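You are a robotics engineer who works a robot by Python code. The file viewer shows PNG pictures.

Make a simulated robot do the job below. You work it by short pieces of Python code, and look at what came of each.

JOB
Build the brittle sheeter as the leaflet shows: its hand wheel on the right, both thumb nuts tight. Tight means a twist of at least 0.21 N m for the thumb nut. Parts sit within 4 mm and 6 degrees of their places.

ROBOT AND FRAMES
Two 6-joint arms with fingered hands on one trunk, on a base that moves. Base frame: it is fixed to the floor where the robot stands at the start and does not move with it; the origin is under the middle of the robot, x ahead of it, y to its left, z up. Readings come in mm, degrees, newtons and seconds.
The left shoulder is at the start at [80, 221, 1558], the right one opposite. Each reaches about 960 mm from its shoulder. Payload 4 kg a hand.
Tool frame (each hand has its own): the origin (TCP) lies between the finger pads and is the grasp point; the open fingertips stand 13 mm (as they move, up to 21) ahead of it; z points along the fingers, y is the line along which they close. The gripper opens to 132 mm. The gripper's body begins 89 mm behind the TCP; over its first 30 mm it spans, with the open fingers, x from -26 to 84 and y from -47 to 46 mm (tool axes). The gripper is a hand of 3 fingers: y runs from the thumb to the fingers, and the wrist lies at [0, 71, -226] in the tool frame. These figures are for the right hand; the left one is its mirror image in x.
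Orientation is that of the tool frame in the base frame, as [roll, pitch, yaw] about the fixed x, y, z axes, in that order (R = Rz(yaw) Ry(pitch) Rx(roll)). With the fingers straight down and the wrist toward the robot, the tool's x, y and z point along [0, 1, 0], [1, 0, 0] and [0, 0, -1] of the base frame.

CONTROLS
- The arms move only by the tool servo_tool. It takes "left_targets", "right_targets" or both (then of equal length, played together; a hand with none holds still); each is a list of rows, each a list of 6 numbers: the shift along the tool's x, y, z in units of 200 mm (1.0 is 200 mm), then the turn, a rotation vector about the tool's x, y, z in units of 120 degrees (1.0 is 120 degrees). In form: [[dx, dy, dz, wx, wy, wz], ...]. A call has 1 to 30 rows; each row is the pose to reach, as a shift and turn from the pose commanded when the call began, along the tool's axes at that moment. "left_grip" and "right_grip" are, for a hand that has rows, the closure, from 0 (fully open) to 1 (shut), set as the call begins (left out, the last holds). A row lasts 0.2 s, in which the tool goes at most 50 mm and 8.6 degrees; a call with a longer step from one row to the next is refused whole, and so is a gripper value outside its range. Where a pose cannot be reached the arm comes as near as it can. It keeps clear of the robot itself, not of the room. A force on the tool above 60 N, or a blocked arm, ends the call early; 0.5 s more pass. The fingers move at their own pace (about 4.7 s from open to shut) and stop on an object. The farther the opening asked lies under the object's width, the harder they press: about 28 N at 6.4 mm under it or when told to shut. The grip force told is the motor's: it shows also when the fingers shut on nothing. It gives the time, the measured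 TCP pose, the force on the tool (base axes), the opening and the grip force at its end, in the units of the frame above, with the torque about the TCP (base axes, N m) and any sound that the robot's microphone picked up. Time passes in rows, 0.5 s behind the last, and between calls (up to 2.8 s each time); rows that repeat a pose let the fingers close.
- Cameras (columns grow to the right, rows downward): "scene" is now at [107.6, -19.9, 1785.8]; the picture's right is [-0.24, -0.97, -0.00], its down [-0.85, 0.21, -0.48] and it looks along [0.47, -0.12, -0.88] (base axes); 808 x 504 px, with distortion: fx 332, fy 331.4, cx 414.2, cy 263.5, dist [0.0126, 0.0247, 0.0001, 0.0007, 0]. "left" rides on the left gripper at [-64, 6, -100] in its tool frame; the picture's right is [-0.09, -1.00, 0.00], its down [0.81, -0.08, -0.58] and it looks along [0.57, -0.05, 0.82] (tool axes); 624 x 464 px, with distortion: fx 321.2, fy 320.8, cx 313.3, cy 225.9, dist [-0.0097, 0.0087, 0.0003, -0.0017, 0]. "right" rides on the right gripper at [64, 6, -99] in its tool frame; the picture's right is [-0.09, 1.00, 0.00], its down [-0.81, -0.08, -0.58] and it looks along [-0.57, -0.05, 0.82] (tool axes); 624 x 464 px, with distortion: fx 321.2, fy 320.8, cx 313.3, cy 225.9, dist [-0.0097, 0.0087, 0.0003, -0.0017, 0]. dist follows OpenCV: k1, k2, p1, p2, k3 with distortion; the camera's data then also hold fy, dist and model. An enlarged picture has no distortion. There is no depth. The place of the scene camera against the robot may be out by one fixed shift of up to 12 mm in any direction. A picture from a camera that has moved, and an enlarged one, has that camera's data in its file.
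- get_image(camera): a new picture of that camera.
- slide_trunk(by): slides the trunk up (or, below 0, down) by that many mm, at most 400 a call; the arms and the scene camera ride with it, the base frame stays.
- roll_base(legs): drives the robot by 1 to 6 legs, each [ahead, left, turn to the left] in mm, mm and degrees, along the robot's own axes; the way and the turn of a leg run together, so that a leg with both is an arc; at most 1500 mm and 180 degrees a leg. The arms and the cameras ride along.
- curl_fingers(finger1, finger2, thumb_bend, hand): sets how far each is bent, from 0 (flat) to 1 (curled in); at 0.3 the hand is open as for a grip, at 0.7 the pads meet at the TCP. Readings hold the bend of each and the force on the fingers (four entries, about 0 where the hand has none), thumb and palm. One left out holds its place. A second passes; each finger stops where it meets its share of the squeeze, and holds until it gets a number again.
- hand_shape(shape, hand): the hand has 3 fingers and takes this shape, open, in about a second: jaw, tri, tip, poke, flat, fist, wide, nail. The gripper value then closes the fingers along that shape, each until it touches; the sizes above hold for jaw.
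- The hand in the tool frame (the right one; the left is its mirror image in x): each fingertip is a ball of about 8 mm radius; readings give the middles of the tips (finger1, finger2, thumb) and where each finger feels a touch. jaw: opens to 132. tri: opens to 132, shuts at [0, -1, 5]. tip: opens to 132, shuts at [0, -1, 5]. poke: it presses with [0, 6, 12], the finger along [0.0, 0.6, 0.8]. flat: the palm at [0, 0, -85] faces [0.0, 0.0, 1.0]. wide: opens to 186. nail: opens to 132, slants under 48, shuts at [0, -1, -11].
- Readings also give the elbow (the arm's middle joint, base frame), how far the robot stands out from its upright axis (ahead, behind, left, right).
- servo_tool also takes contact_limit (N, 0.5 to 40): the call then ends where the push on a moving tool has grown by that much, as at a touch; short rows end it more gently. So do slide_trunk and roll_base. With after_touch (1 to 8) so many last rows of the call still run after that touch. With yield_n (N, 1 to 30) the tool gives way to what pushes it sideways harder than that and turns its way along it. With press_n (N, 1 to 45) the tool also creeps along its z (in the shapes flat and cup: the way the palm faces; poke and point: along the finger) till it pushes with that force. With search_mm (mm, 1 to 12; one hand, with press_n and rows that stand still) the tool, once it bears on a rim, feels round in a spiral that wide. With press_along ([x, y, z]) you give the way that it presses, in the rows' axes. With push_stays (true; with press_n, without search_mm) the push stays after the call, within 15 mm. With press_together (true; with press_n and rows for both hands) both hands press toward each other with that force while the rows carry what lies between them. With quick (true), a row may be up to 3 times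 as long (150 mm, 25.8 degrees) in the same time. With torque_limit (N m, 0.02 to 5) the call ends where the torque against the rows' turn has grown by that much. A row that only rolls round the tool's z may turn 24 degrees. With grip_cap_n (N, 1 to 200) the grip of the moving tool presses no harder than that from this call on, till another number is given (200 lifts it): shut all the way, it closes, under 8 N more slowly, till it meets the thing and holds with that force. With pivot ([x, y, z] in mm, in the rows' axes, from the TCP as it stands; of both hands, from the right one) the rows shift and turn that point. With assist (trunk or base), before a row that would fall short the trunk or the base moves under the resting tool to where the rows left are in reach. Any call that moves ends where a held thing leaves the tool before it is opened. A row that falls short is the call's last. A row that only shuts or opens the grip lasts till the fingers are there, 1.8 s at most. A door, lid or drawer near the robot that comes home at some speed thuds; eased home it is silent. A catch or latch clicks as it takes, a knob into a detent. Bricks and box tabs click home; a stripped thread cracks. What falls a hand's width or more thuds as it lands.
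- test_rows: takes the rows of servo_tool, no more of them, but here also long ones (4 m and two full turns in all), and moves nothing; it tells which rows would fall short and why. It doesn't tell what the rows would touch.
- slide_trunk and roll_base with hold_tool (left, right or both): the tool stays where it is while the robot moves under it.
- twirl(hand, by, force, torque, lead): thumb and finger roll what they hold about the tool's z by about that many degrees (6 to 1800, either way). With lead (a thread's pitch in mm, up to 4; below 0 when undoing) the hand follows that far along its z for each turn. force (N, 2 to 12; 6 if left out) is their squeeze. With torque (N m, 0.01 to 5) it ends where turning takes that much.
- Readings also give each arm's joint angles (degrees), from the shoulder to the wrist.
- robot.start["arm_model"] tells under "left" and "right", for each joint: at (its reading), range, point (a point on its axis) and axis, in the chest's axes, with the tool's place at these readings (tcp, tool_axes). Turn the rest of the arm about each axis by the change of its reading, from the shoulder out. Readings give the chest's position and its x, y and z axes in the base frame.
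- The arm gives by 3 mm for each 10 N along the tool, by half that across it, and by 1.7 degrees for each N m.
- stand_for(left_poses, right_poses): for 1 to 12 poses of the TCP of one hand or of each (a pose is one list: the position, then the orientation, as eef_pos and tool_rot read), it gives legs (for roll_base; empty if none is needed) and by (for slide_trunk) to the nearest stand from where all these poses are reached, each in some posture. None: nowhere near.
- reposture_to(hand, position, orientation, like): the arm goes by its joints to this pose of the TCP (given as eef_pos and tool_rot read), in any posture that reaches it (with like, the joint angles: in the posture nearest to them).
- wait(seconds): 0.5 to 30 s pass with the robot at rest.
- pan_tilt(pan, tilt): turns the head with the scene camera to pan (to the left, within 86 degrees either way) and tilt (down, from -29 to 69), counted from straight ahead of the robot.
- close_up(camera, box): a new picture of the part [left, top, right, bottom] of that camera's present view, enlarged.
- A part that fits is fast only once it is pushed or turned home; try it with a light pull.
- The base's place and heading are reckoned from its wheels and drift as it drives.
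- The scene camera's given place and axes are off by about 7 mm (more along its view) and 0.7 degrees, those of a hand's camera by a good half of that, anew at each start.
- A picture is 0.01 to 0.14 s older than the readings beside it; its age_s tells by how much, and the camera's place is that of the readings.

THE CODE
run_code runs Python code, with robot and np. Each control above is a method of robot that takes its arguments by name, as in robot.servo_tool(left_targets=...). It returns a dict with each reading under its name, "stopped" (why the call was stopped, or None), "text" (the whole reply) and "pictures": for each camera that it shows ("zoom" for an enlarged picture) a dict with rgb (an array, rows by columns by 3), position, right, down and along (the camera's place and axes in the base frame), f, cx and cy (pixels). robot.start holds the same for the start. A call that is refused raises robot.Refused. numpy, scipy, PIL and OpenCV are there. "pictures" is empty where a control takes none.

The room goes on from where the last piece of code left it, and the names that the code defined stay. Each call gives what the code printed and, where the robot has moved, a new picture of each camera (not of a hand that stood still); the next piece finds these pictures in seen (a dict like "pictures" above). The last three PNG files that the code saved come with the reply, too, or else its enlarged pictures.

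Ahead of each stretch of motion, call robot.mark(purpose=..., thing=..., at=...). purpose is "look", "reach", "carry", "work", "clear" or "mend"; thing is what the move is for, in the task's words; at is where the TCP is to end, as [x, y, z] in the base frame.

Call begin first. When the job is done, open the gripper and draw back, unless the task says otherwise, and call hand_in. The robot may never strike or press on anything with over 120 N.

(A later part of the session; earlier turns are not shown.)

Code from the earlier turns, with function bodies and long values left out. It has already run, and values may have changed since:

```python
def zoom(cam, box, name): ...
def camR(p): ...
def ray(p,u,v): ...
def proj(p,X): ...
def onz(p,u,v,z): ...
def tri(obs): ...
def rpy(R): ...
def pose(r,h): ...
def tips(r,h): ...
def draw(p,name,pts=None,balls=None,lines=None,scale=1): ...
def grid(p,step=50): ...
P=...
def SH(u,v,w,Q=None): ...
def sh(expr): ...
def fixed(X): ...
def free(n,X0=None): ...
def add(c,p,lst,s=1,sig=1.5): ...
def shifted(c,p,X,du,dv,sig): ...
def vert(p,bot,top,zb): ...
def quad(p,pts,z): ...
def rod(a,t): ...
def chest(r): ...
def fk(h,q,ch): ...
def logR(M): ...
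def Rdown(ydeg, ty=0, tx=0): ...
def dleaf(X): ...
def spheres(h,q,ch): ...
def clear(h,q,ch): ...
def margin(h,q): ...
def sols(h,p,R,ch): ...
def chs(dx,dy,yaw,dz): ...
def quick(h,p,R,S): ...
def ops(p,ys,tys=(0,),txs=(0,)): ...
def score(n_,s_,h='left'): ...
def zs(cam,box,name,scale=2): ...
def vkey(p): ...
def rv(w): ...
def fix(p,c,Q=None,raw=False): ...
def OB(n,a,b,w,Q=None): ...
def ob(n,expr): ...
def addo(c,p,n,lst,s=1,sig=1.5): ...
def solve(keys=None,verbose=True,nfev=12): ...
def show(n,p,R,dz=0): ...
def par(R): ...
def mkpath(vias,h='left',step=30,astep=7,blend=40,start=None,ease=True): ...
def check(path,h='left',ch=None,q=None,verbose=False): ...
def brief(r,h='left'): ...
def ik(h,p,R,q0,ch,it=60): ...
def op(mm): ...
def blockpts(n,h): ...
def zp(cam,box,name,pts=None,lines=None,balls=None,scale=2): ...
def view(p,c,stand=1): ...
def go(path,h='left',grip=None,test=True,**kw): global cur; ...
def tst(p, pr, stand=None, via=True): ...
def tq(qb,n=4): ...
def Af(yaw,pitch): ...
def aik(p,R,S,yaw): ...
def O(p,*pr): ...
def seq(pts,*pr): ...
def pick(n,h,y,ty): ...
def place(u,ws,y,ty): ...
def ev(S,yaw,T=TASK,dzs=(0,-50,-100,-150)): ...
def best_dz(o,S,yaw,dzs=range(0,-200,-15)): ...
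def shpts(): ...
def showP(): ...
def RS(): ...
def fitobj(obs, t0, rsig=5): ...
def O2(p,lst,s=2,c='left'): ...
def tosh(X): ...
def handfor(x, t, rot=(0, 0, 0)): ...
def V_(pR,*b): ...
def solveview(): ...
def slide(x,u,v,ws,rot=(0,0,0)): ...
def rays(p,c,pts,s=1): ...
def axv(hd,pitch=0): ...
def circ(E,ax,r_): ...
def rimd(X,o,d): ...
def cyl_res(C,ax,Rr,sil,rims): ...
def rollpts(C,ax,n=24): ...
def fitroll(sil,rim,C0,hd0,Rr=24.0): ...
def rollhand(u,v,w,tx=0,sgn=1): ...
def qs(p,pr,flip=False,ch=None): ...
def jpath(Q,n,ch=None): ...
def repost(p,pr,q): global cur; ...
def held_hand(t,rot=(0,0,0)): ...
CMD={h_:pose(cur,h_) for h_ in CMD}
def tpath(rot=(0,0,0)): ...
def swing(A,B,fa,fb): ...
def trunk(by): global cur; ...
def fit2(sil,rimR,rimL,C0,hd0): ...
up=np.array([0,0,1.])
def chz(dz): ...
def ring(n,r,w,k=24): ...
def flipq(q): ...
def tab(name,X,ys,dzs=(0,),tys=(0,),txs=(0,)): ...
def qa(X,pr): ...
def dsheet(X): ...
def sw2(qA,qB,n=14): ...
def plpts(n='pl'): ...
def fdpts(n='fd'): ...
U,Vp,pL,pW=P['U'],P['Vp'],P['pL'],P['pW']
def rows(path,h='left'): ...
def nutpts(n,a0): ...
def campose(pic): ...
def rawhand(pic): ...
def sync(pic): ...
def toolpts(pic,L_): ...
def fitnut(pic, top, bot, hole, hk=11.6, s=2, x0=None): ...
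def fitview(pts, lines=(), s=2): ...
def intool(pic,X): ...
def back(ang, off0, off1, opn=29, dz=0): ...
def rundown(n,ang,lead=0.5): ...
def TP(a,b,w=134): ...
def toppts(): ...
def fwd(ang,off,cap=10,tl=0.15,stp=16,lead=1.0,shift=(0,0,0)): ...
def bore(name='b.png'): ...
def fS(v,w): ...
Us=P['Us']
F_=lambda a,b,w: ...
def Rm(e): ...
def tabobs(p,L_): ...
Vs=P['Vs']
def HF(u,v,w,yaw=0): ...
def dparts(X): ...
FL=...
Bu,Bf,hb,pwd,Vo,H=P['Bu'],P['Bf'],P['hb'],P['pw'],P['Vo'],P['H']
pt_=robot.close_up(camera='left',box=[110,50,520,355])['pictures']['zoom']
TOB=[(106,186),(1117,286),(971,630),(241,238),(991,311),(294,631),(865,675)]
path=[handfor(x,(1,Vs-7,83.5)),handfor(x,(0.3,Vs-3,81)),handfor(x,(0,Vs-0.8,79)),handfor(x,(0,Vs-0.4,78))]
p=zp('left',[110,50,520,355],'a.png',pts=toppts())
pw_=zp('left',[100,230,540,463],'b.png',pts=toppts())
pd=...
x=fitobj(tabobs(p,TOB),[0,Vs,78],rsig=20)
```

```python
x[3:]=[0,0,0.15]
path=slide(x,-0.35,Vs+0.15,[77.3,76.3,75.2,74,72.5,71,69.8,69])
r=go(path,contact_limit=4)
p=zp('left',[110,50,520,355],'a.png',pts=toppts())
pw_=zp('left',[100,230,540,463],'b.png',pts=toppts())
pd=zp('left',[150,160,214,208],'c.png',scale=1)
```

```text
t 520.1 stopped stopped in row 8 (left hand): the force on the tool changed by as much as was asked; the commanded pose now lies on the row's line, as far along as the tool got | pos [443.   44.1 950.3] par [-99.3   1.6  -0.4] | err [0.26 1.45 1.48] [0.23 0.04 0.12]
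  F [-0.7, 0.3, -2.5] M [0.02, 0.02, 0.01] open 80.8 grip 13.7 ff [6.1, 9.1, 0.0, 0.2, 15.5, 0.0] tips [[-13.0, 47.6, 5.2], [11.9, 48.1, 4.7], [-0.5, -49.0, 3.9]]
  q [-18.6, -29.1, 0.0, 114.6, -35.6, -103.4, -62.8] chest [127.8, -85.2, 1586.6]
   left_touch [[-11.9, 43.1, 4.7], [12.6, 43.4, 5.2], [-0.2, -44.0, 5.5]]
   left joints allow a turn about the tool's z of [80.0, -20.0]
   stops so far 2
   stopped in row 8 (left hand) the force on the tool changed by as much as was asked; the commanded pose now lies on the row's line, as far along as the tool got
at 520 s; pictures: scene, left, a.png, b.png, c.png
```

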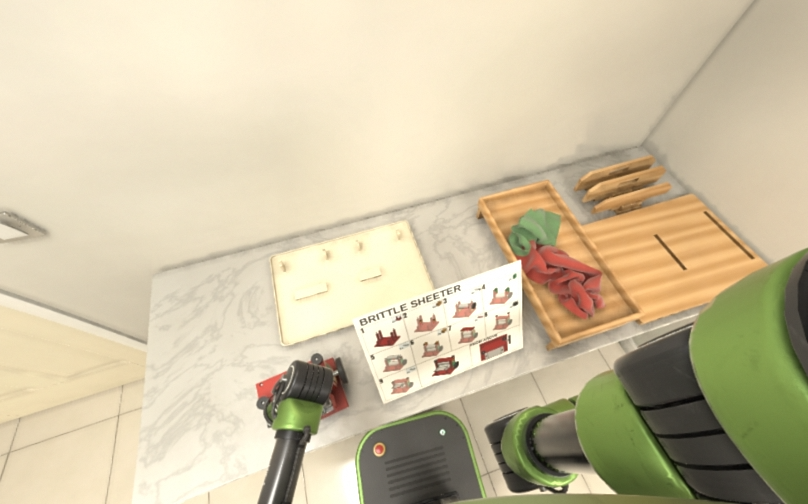

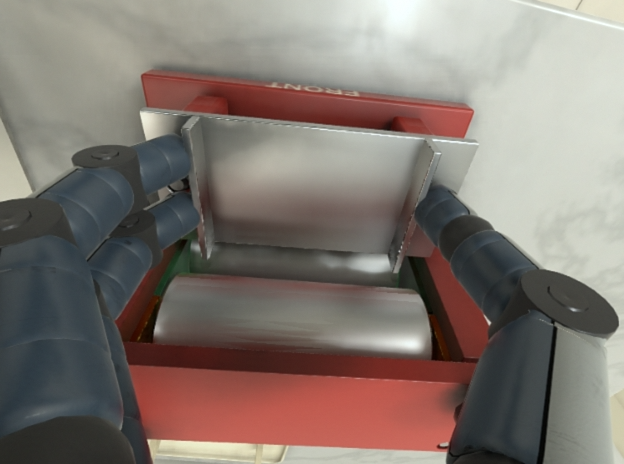

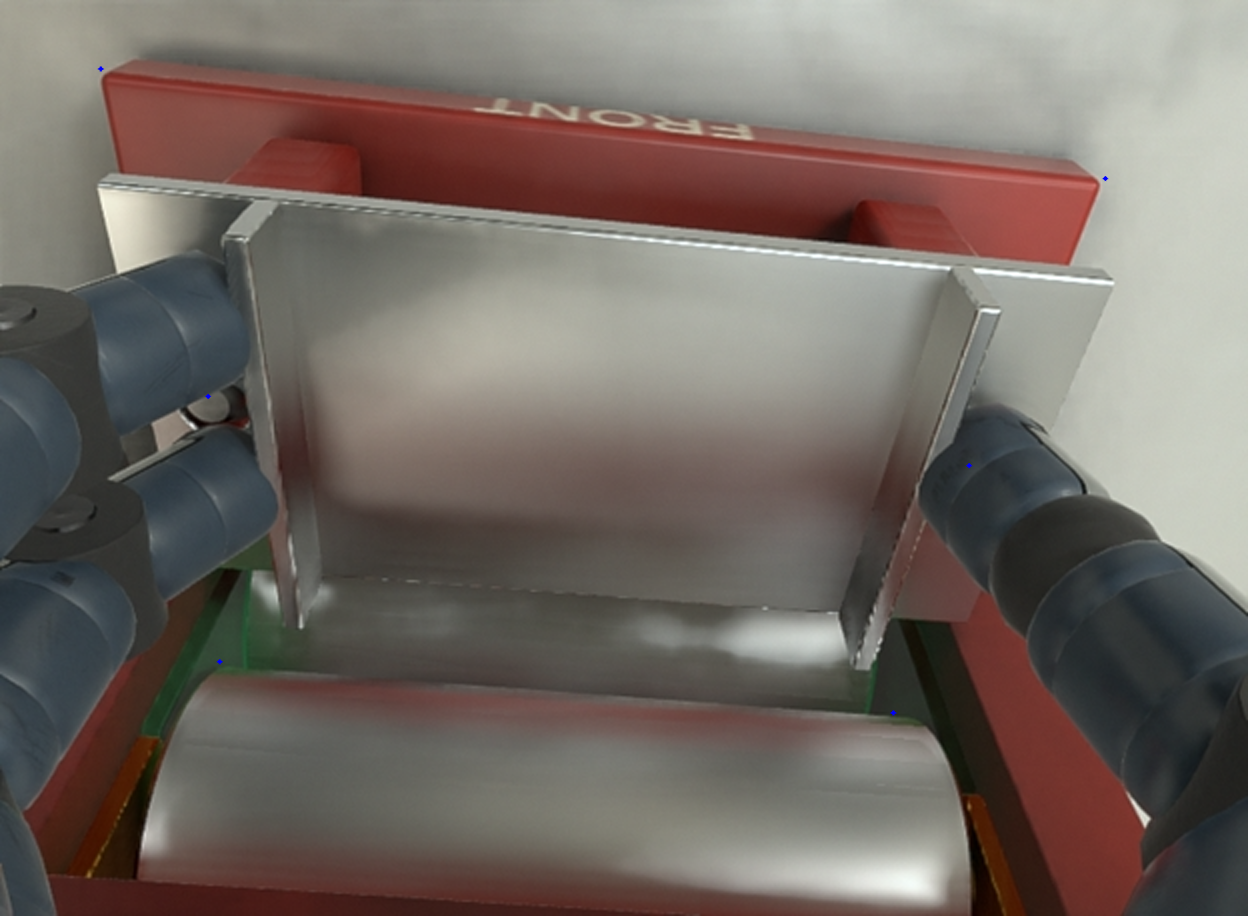

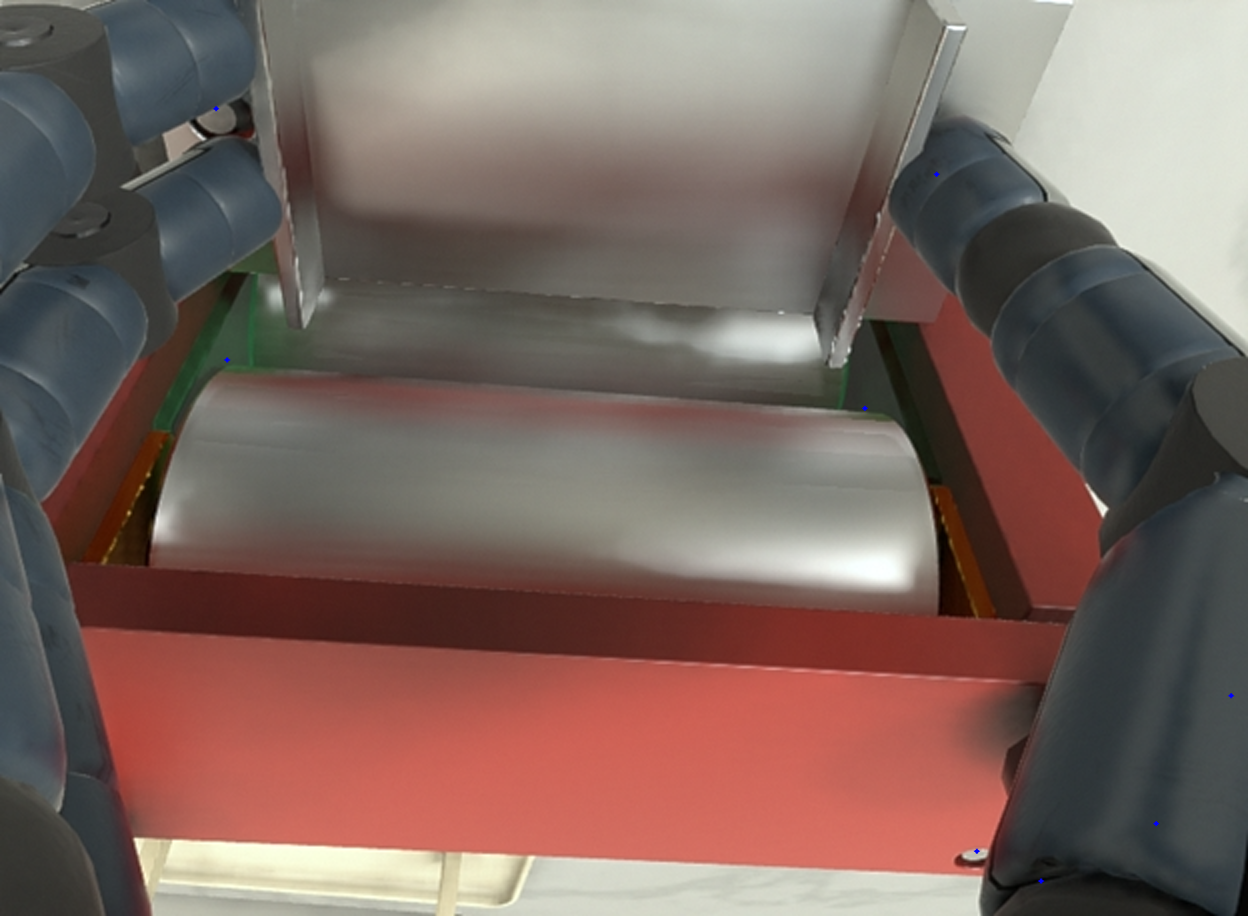

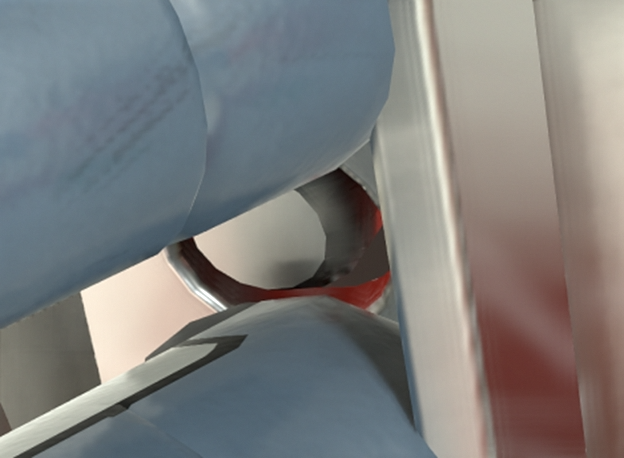

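```python
p0,R0=CMD['left']; pr0=par(R0); ev=RS()[:,1]
path0=[(p0+up*d,R0) for d in (0.3,0.8,1.5,5)]
for tgt,y in [((-20,-110,215),250),((-50,-105,215),245),((-70,-95,220),245),((-90,-85,220),250),((-40,-120,220),240)]:
    path=path0+mkpath([(p0+up*40-ev*4,pr0,16),(SH(*tgt),(y,0,0))],step=26,start=path0[-1])
    q=check(path); print(tgt,y,q.round(0),robot.test_rows(left_targets=rows(path))['text'].split('\n')[0][:110],[round(dparts(FL@R_.T+p_).min()) for p_,R_ in path])
```

```text
rows 11 ik_err 0.1 leaflet 113 limit 1.5 maxdq 5
(-20, -110, 215) 250 [ -22.  -39.    0.  140.  -40. -113.  -80.] every row is in reach [9, 9, 9, 9, 10, 17, 31, 51, 73, 91, 100]
rows 12 ik_err 0.1 leaflet 113 limit 5.5 maxdq 5
(-50, -105, 215) 245 [ -10.  -42.    0.  142.  -41. -101.  -93.] every row is in reach [9, 9, 9, 9, 10, 15, 25, 41, 59, 78, 94, 102]
rows 12 ik_err 0.1 leaflet 113 limit 5.0 maxdq 7
(-70, -95, 220) 245 [  -0.  -41.    0.  142.  -40.  -96. -101.] every row is in reach [9, 9, 9, 9, 10, 16, 27, 44, 64, 85, 102, 111]
rows 12 ik_err 0.1 leaflet 113 limit 6.0 maxdq 8
(-90, -85, 220) 250 [   9.  -38.    0.  141.  -40.  -95. -105.] every row is in reach [9, 9, 9, 9, 10, 18, 29, 48, 70, 93, 102, 106]
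rows 12 ik_err 0.1 leaflet 113 limit 3.6 maxdq 5
(-40, -120, 220) 240 [ -18.  -45.    0.  143.  -41. -102.  -89.] every row is in reach [9, 9, 9, 9, 10, 16, 27, 44, 63, 83, 99, 107]
at 520 s; pictures: scene
```

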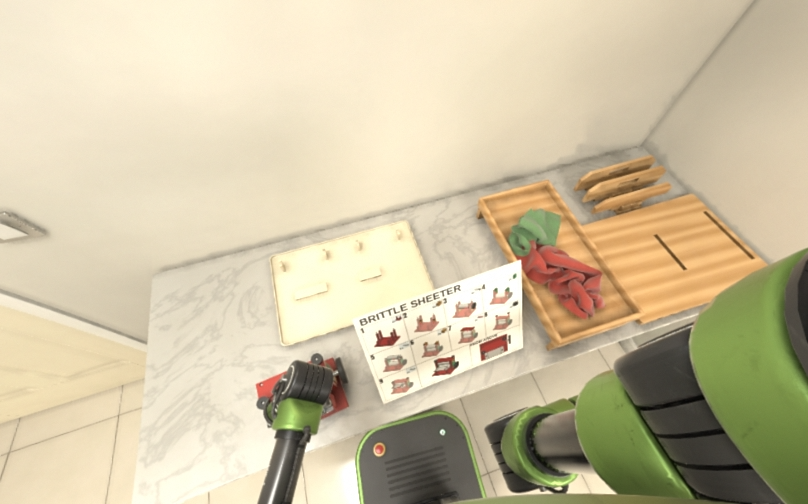

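```python
path=path0+mkpath([(p0+up*40-ev*4,pr0,16),(SH(-70,-105,222),(250,0,0))],step=26,start=path0[-1])
check(path)
robot.mark(purpose='clear',thing='feed table',at=path[-1][0].tolist())
r=go(path,grip=0.0)
p=zp('left',[60,60,400,312],'a.png',pts=toppts())
ps=zp('scene',[245,345,375,445],'c.png',pts=toppts(),scale=1.6)
```

```text
rows 12 ik_err 0.1 leaflet 113 limit 4.4 maxdq 6
t 524.2 stopped None | pos [ 415.7  119.  1084.7] par [-110.2    0.    -0.2] | err [0.08 0.19 0.24] [-0.19  0.07 -0.2 ]
  F [0.5, 0.1, -0.3] M [-0.01, 0.03, -0.02] open 131.1 grip 0.0 ff [0.0, 0.1, 0.1, 0.0, 0.0, 0.0] tips [[-12.1, 74.0, 4.9], [12.1, 73.9, 5.0], [-0.4, -74.9, 3.3]]
  q [0.1, -42.2, 0.0, 142.9, -40.3, -98.1, -97.0] chest [127.3, -85.4, 1586.7]
   left joints allow a turn about the tool's z of [40.0, -20.0]
   stops so far 2
at 524 s; pictures: scene, left, a.png, c.png
```

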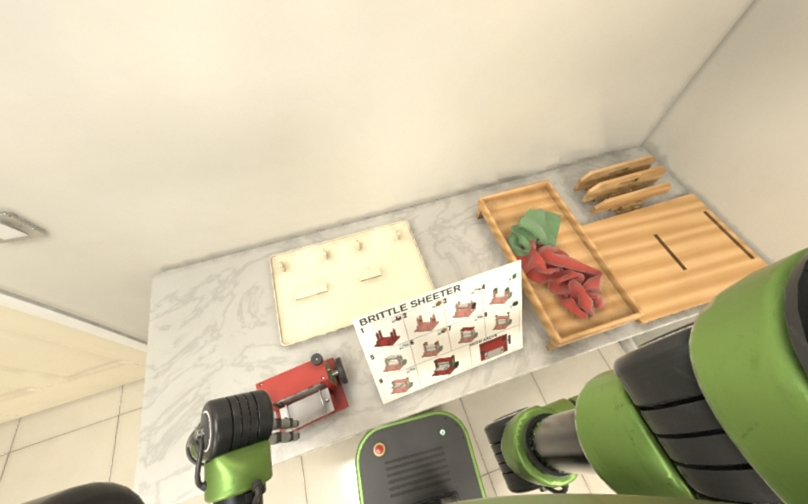

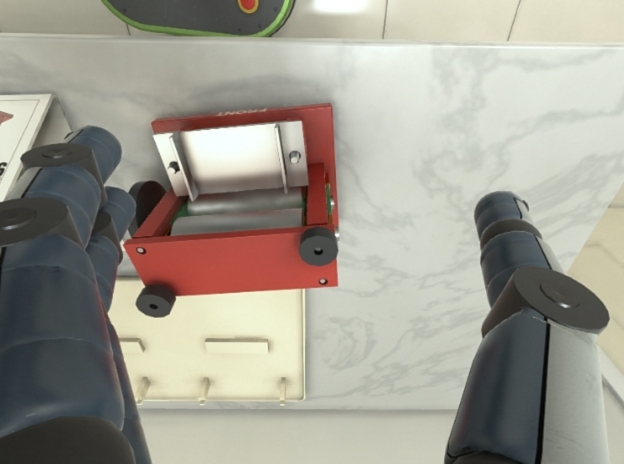

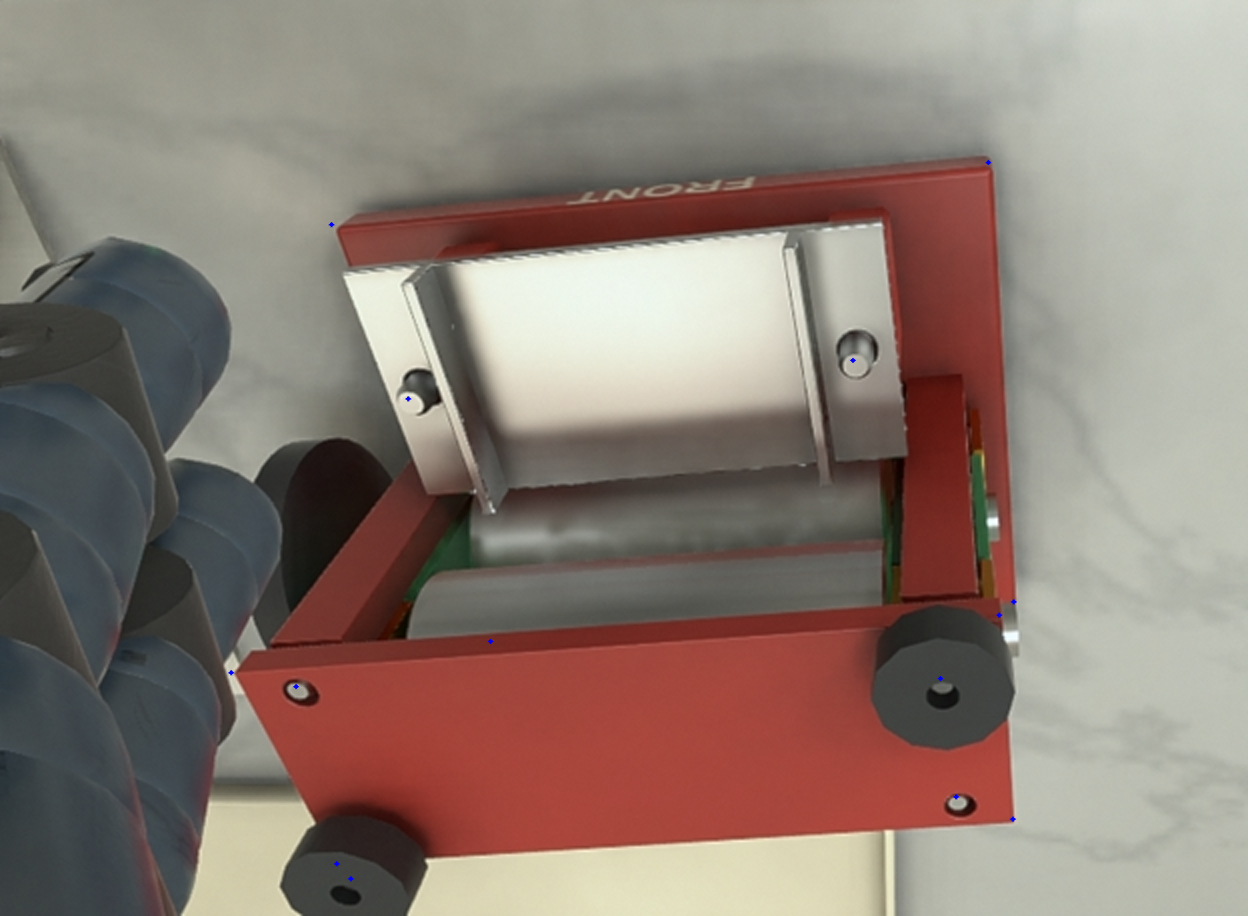

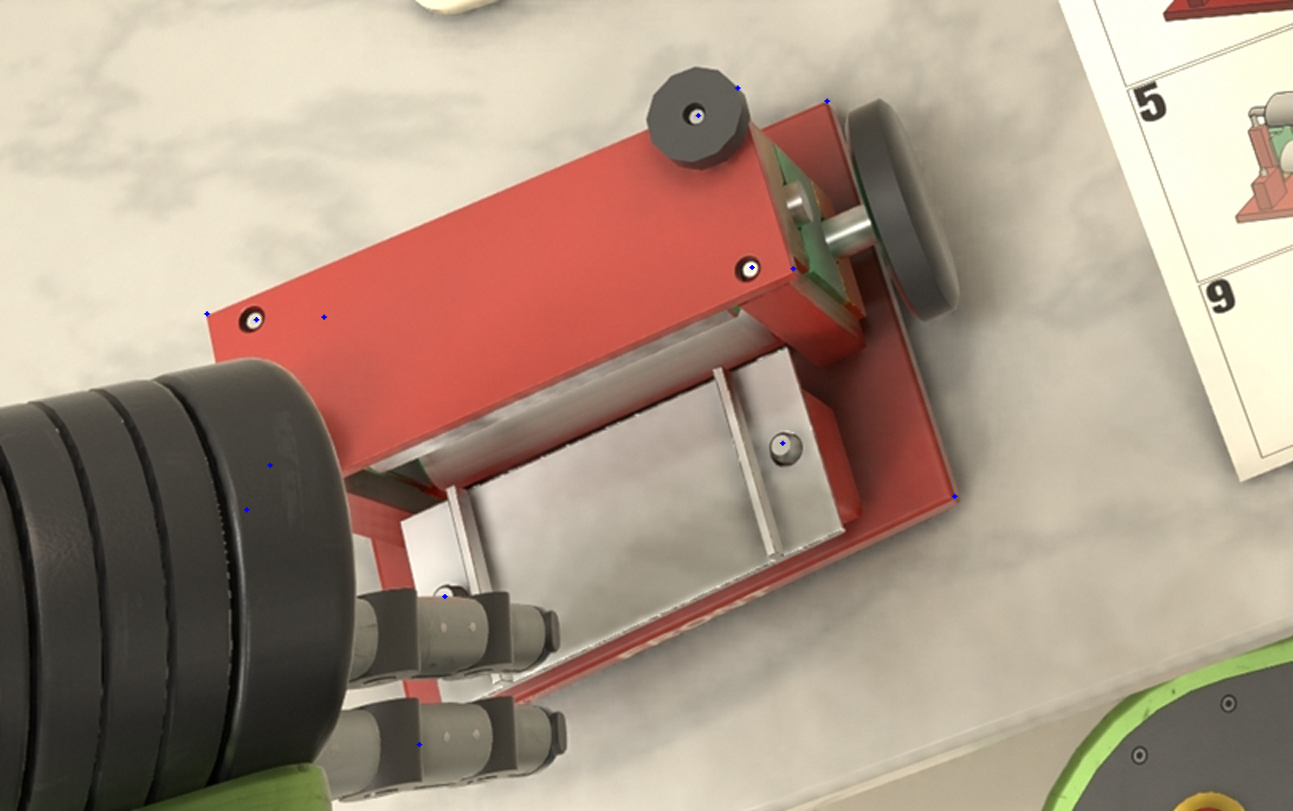

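```python
from PIL import Image
r = robot.get_image(camera="scene")
p = r["pictures"]["scene"]
Image.fromarray(np.asarray(p["rgb"]).astype('uint8')).save("final_scene.png")
r2 = robot.get_image(camera="left")
Image.fromarray(np.asarray(r2["pictures"]["left"]["rgb"]).astype('uint8')).save("final_left.png")
print(r["text"][:1500])
```

```text
taken
at 524 s; pictures: final_scene.png, final_left.png
```

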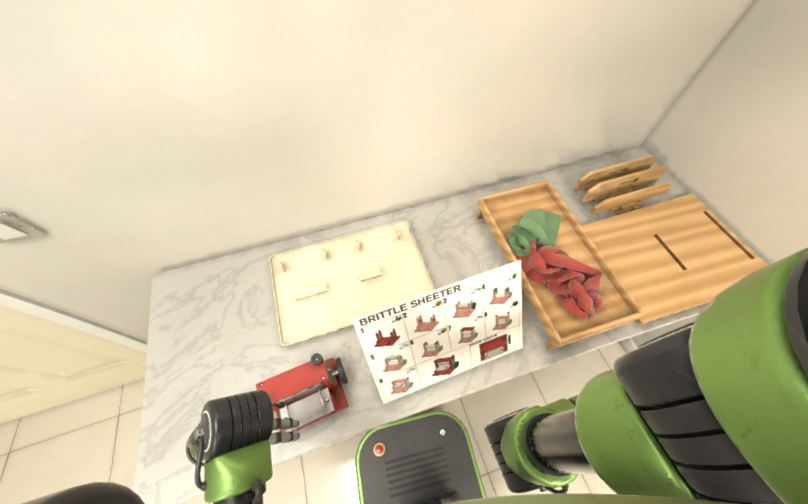

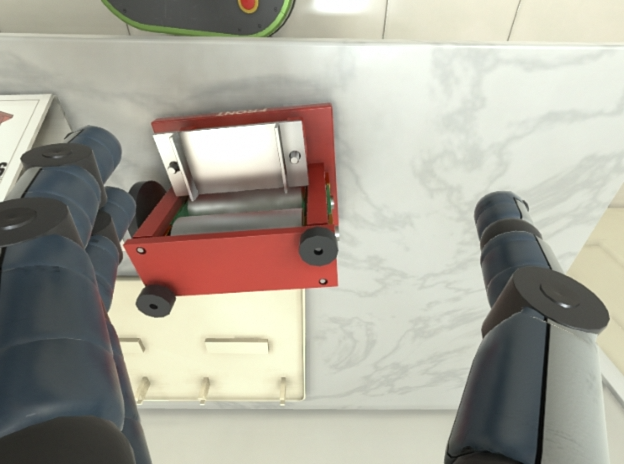

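Request:
hand_in()

```text
Handed in.
```

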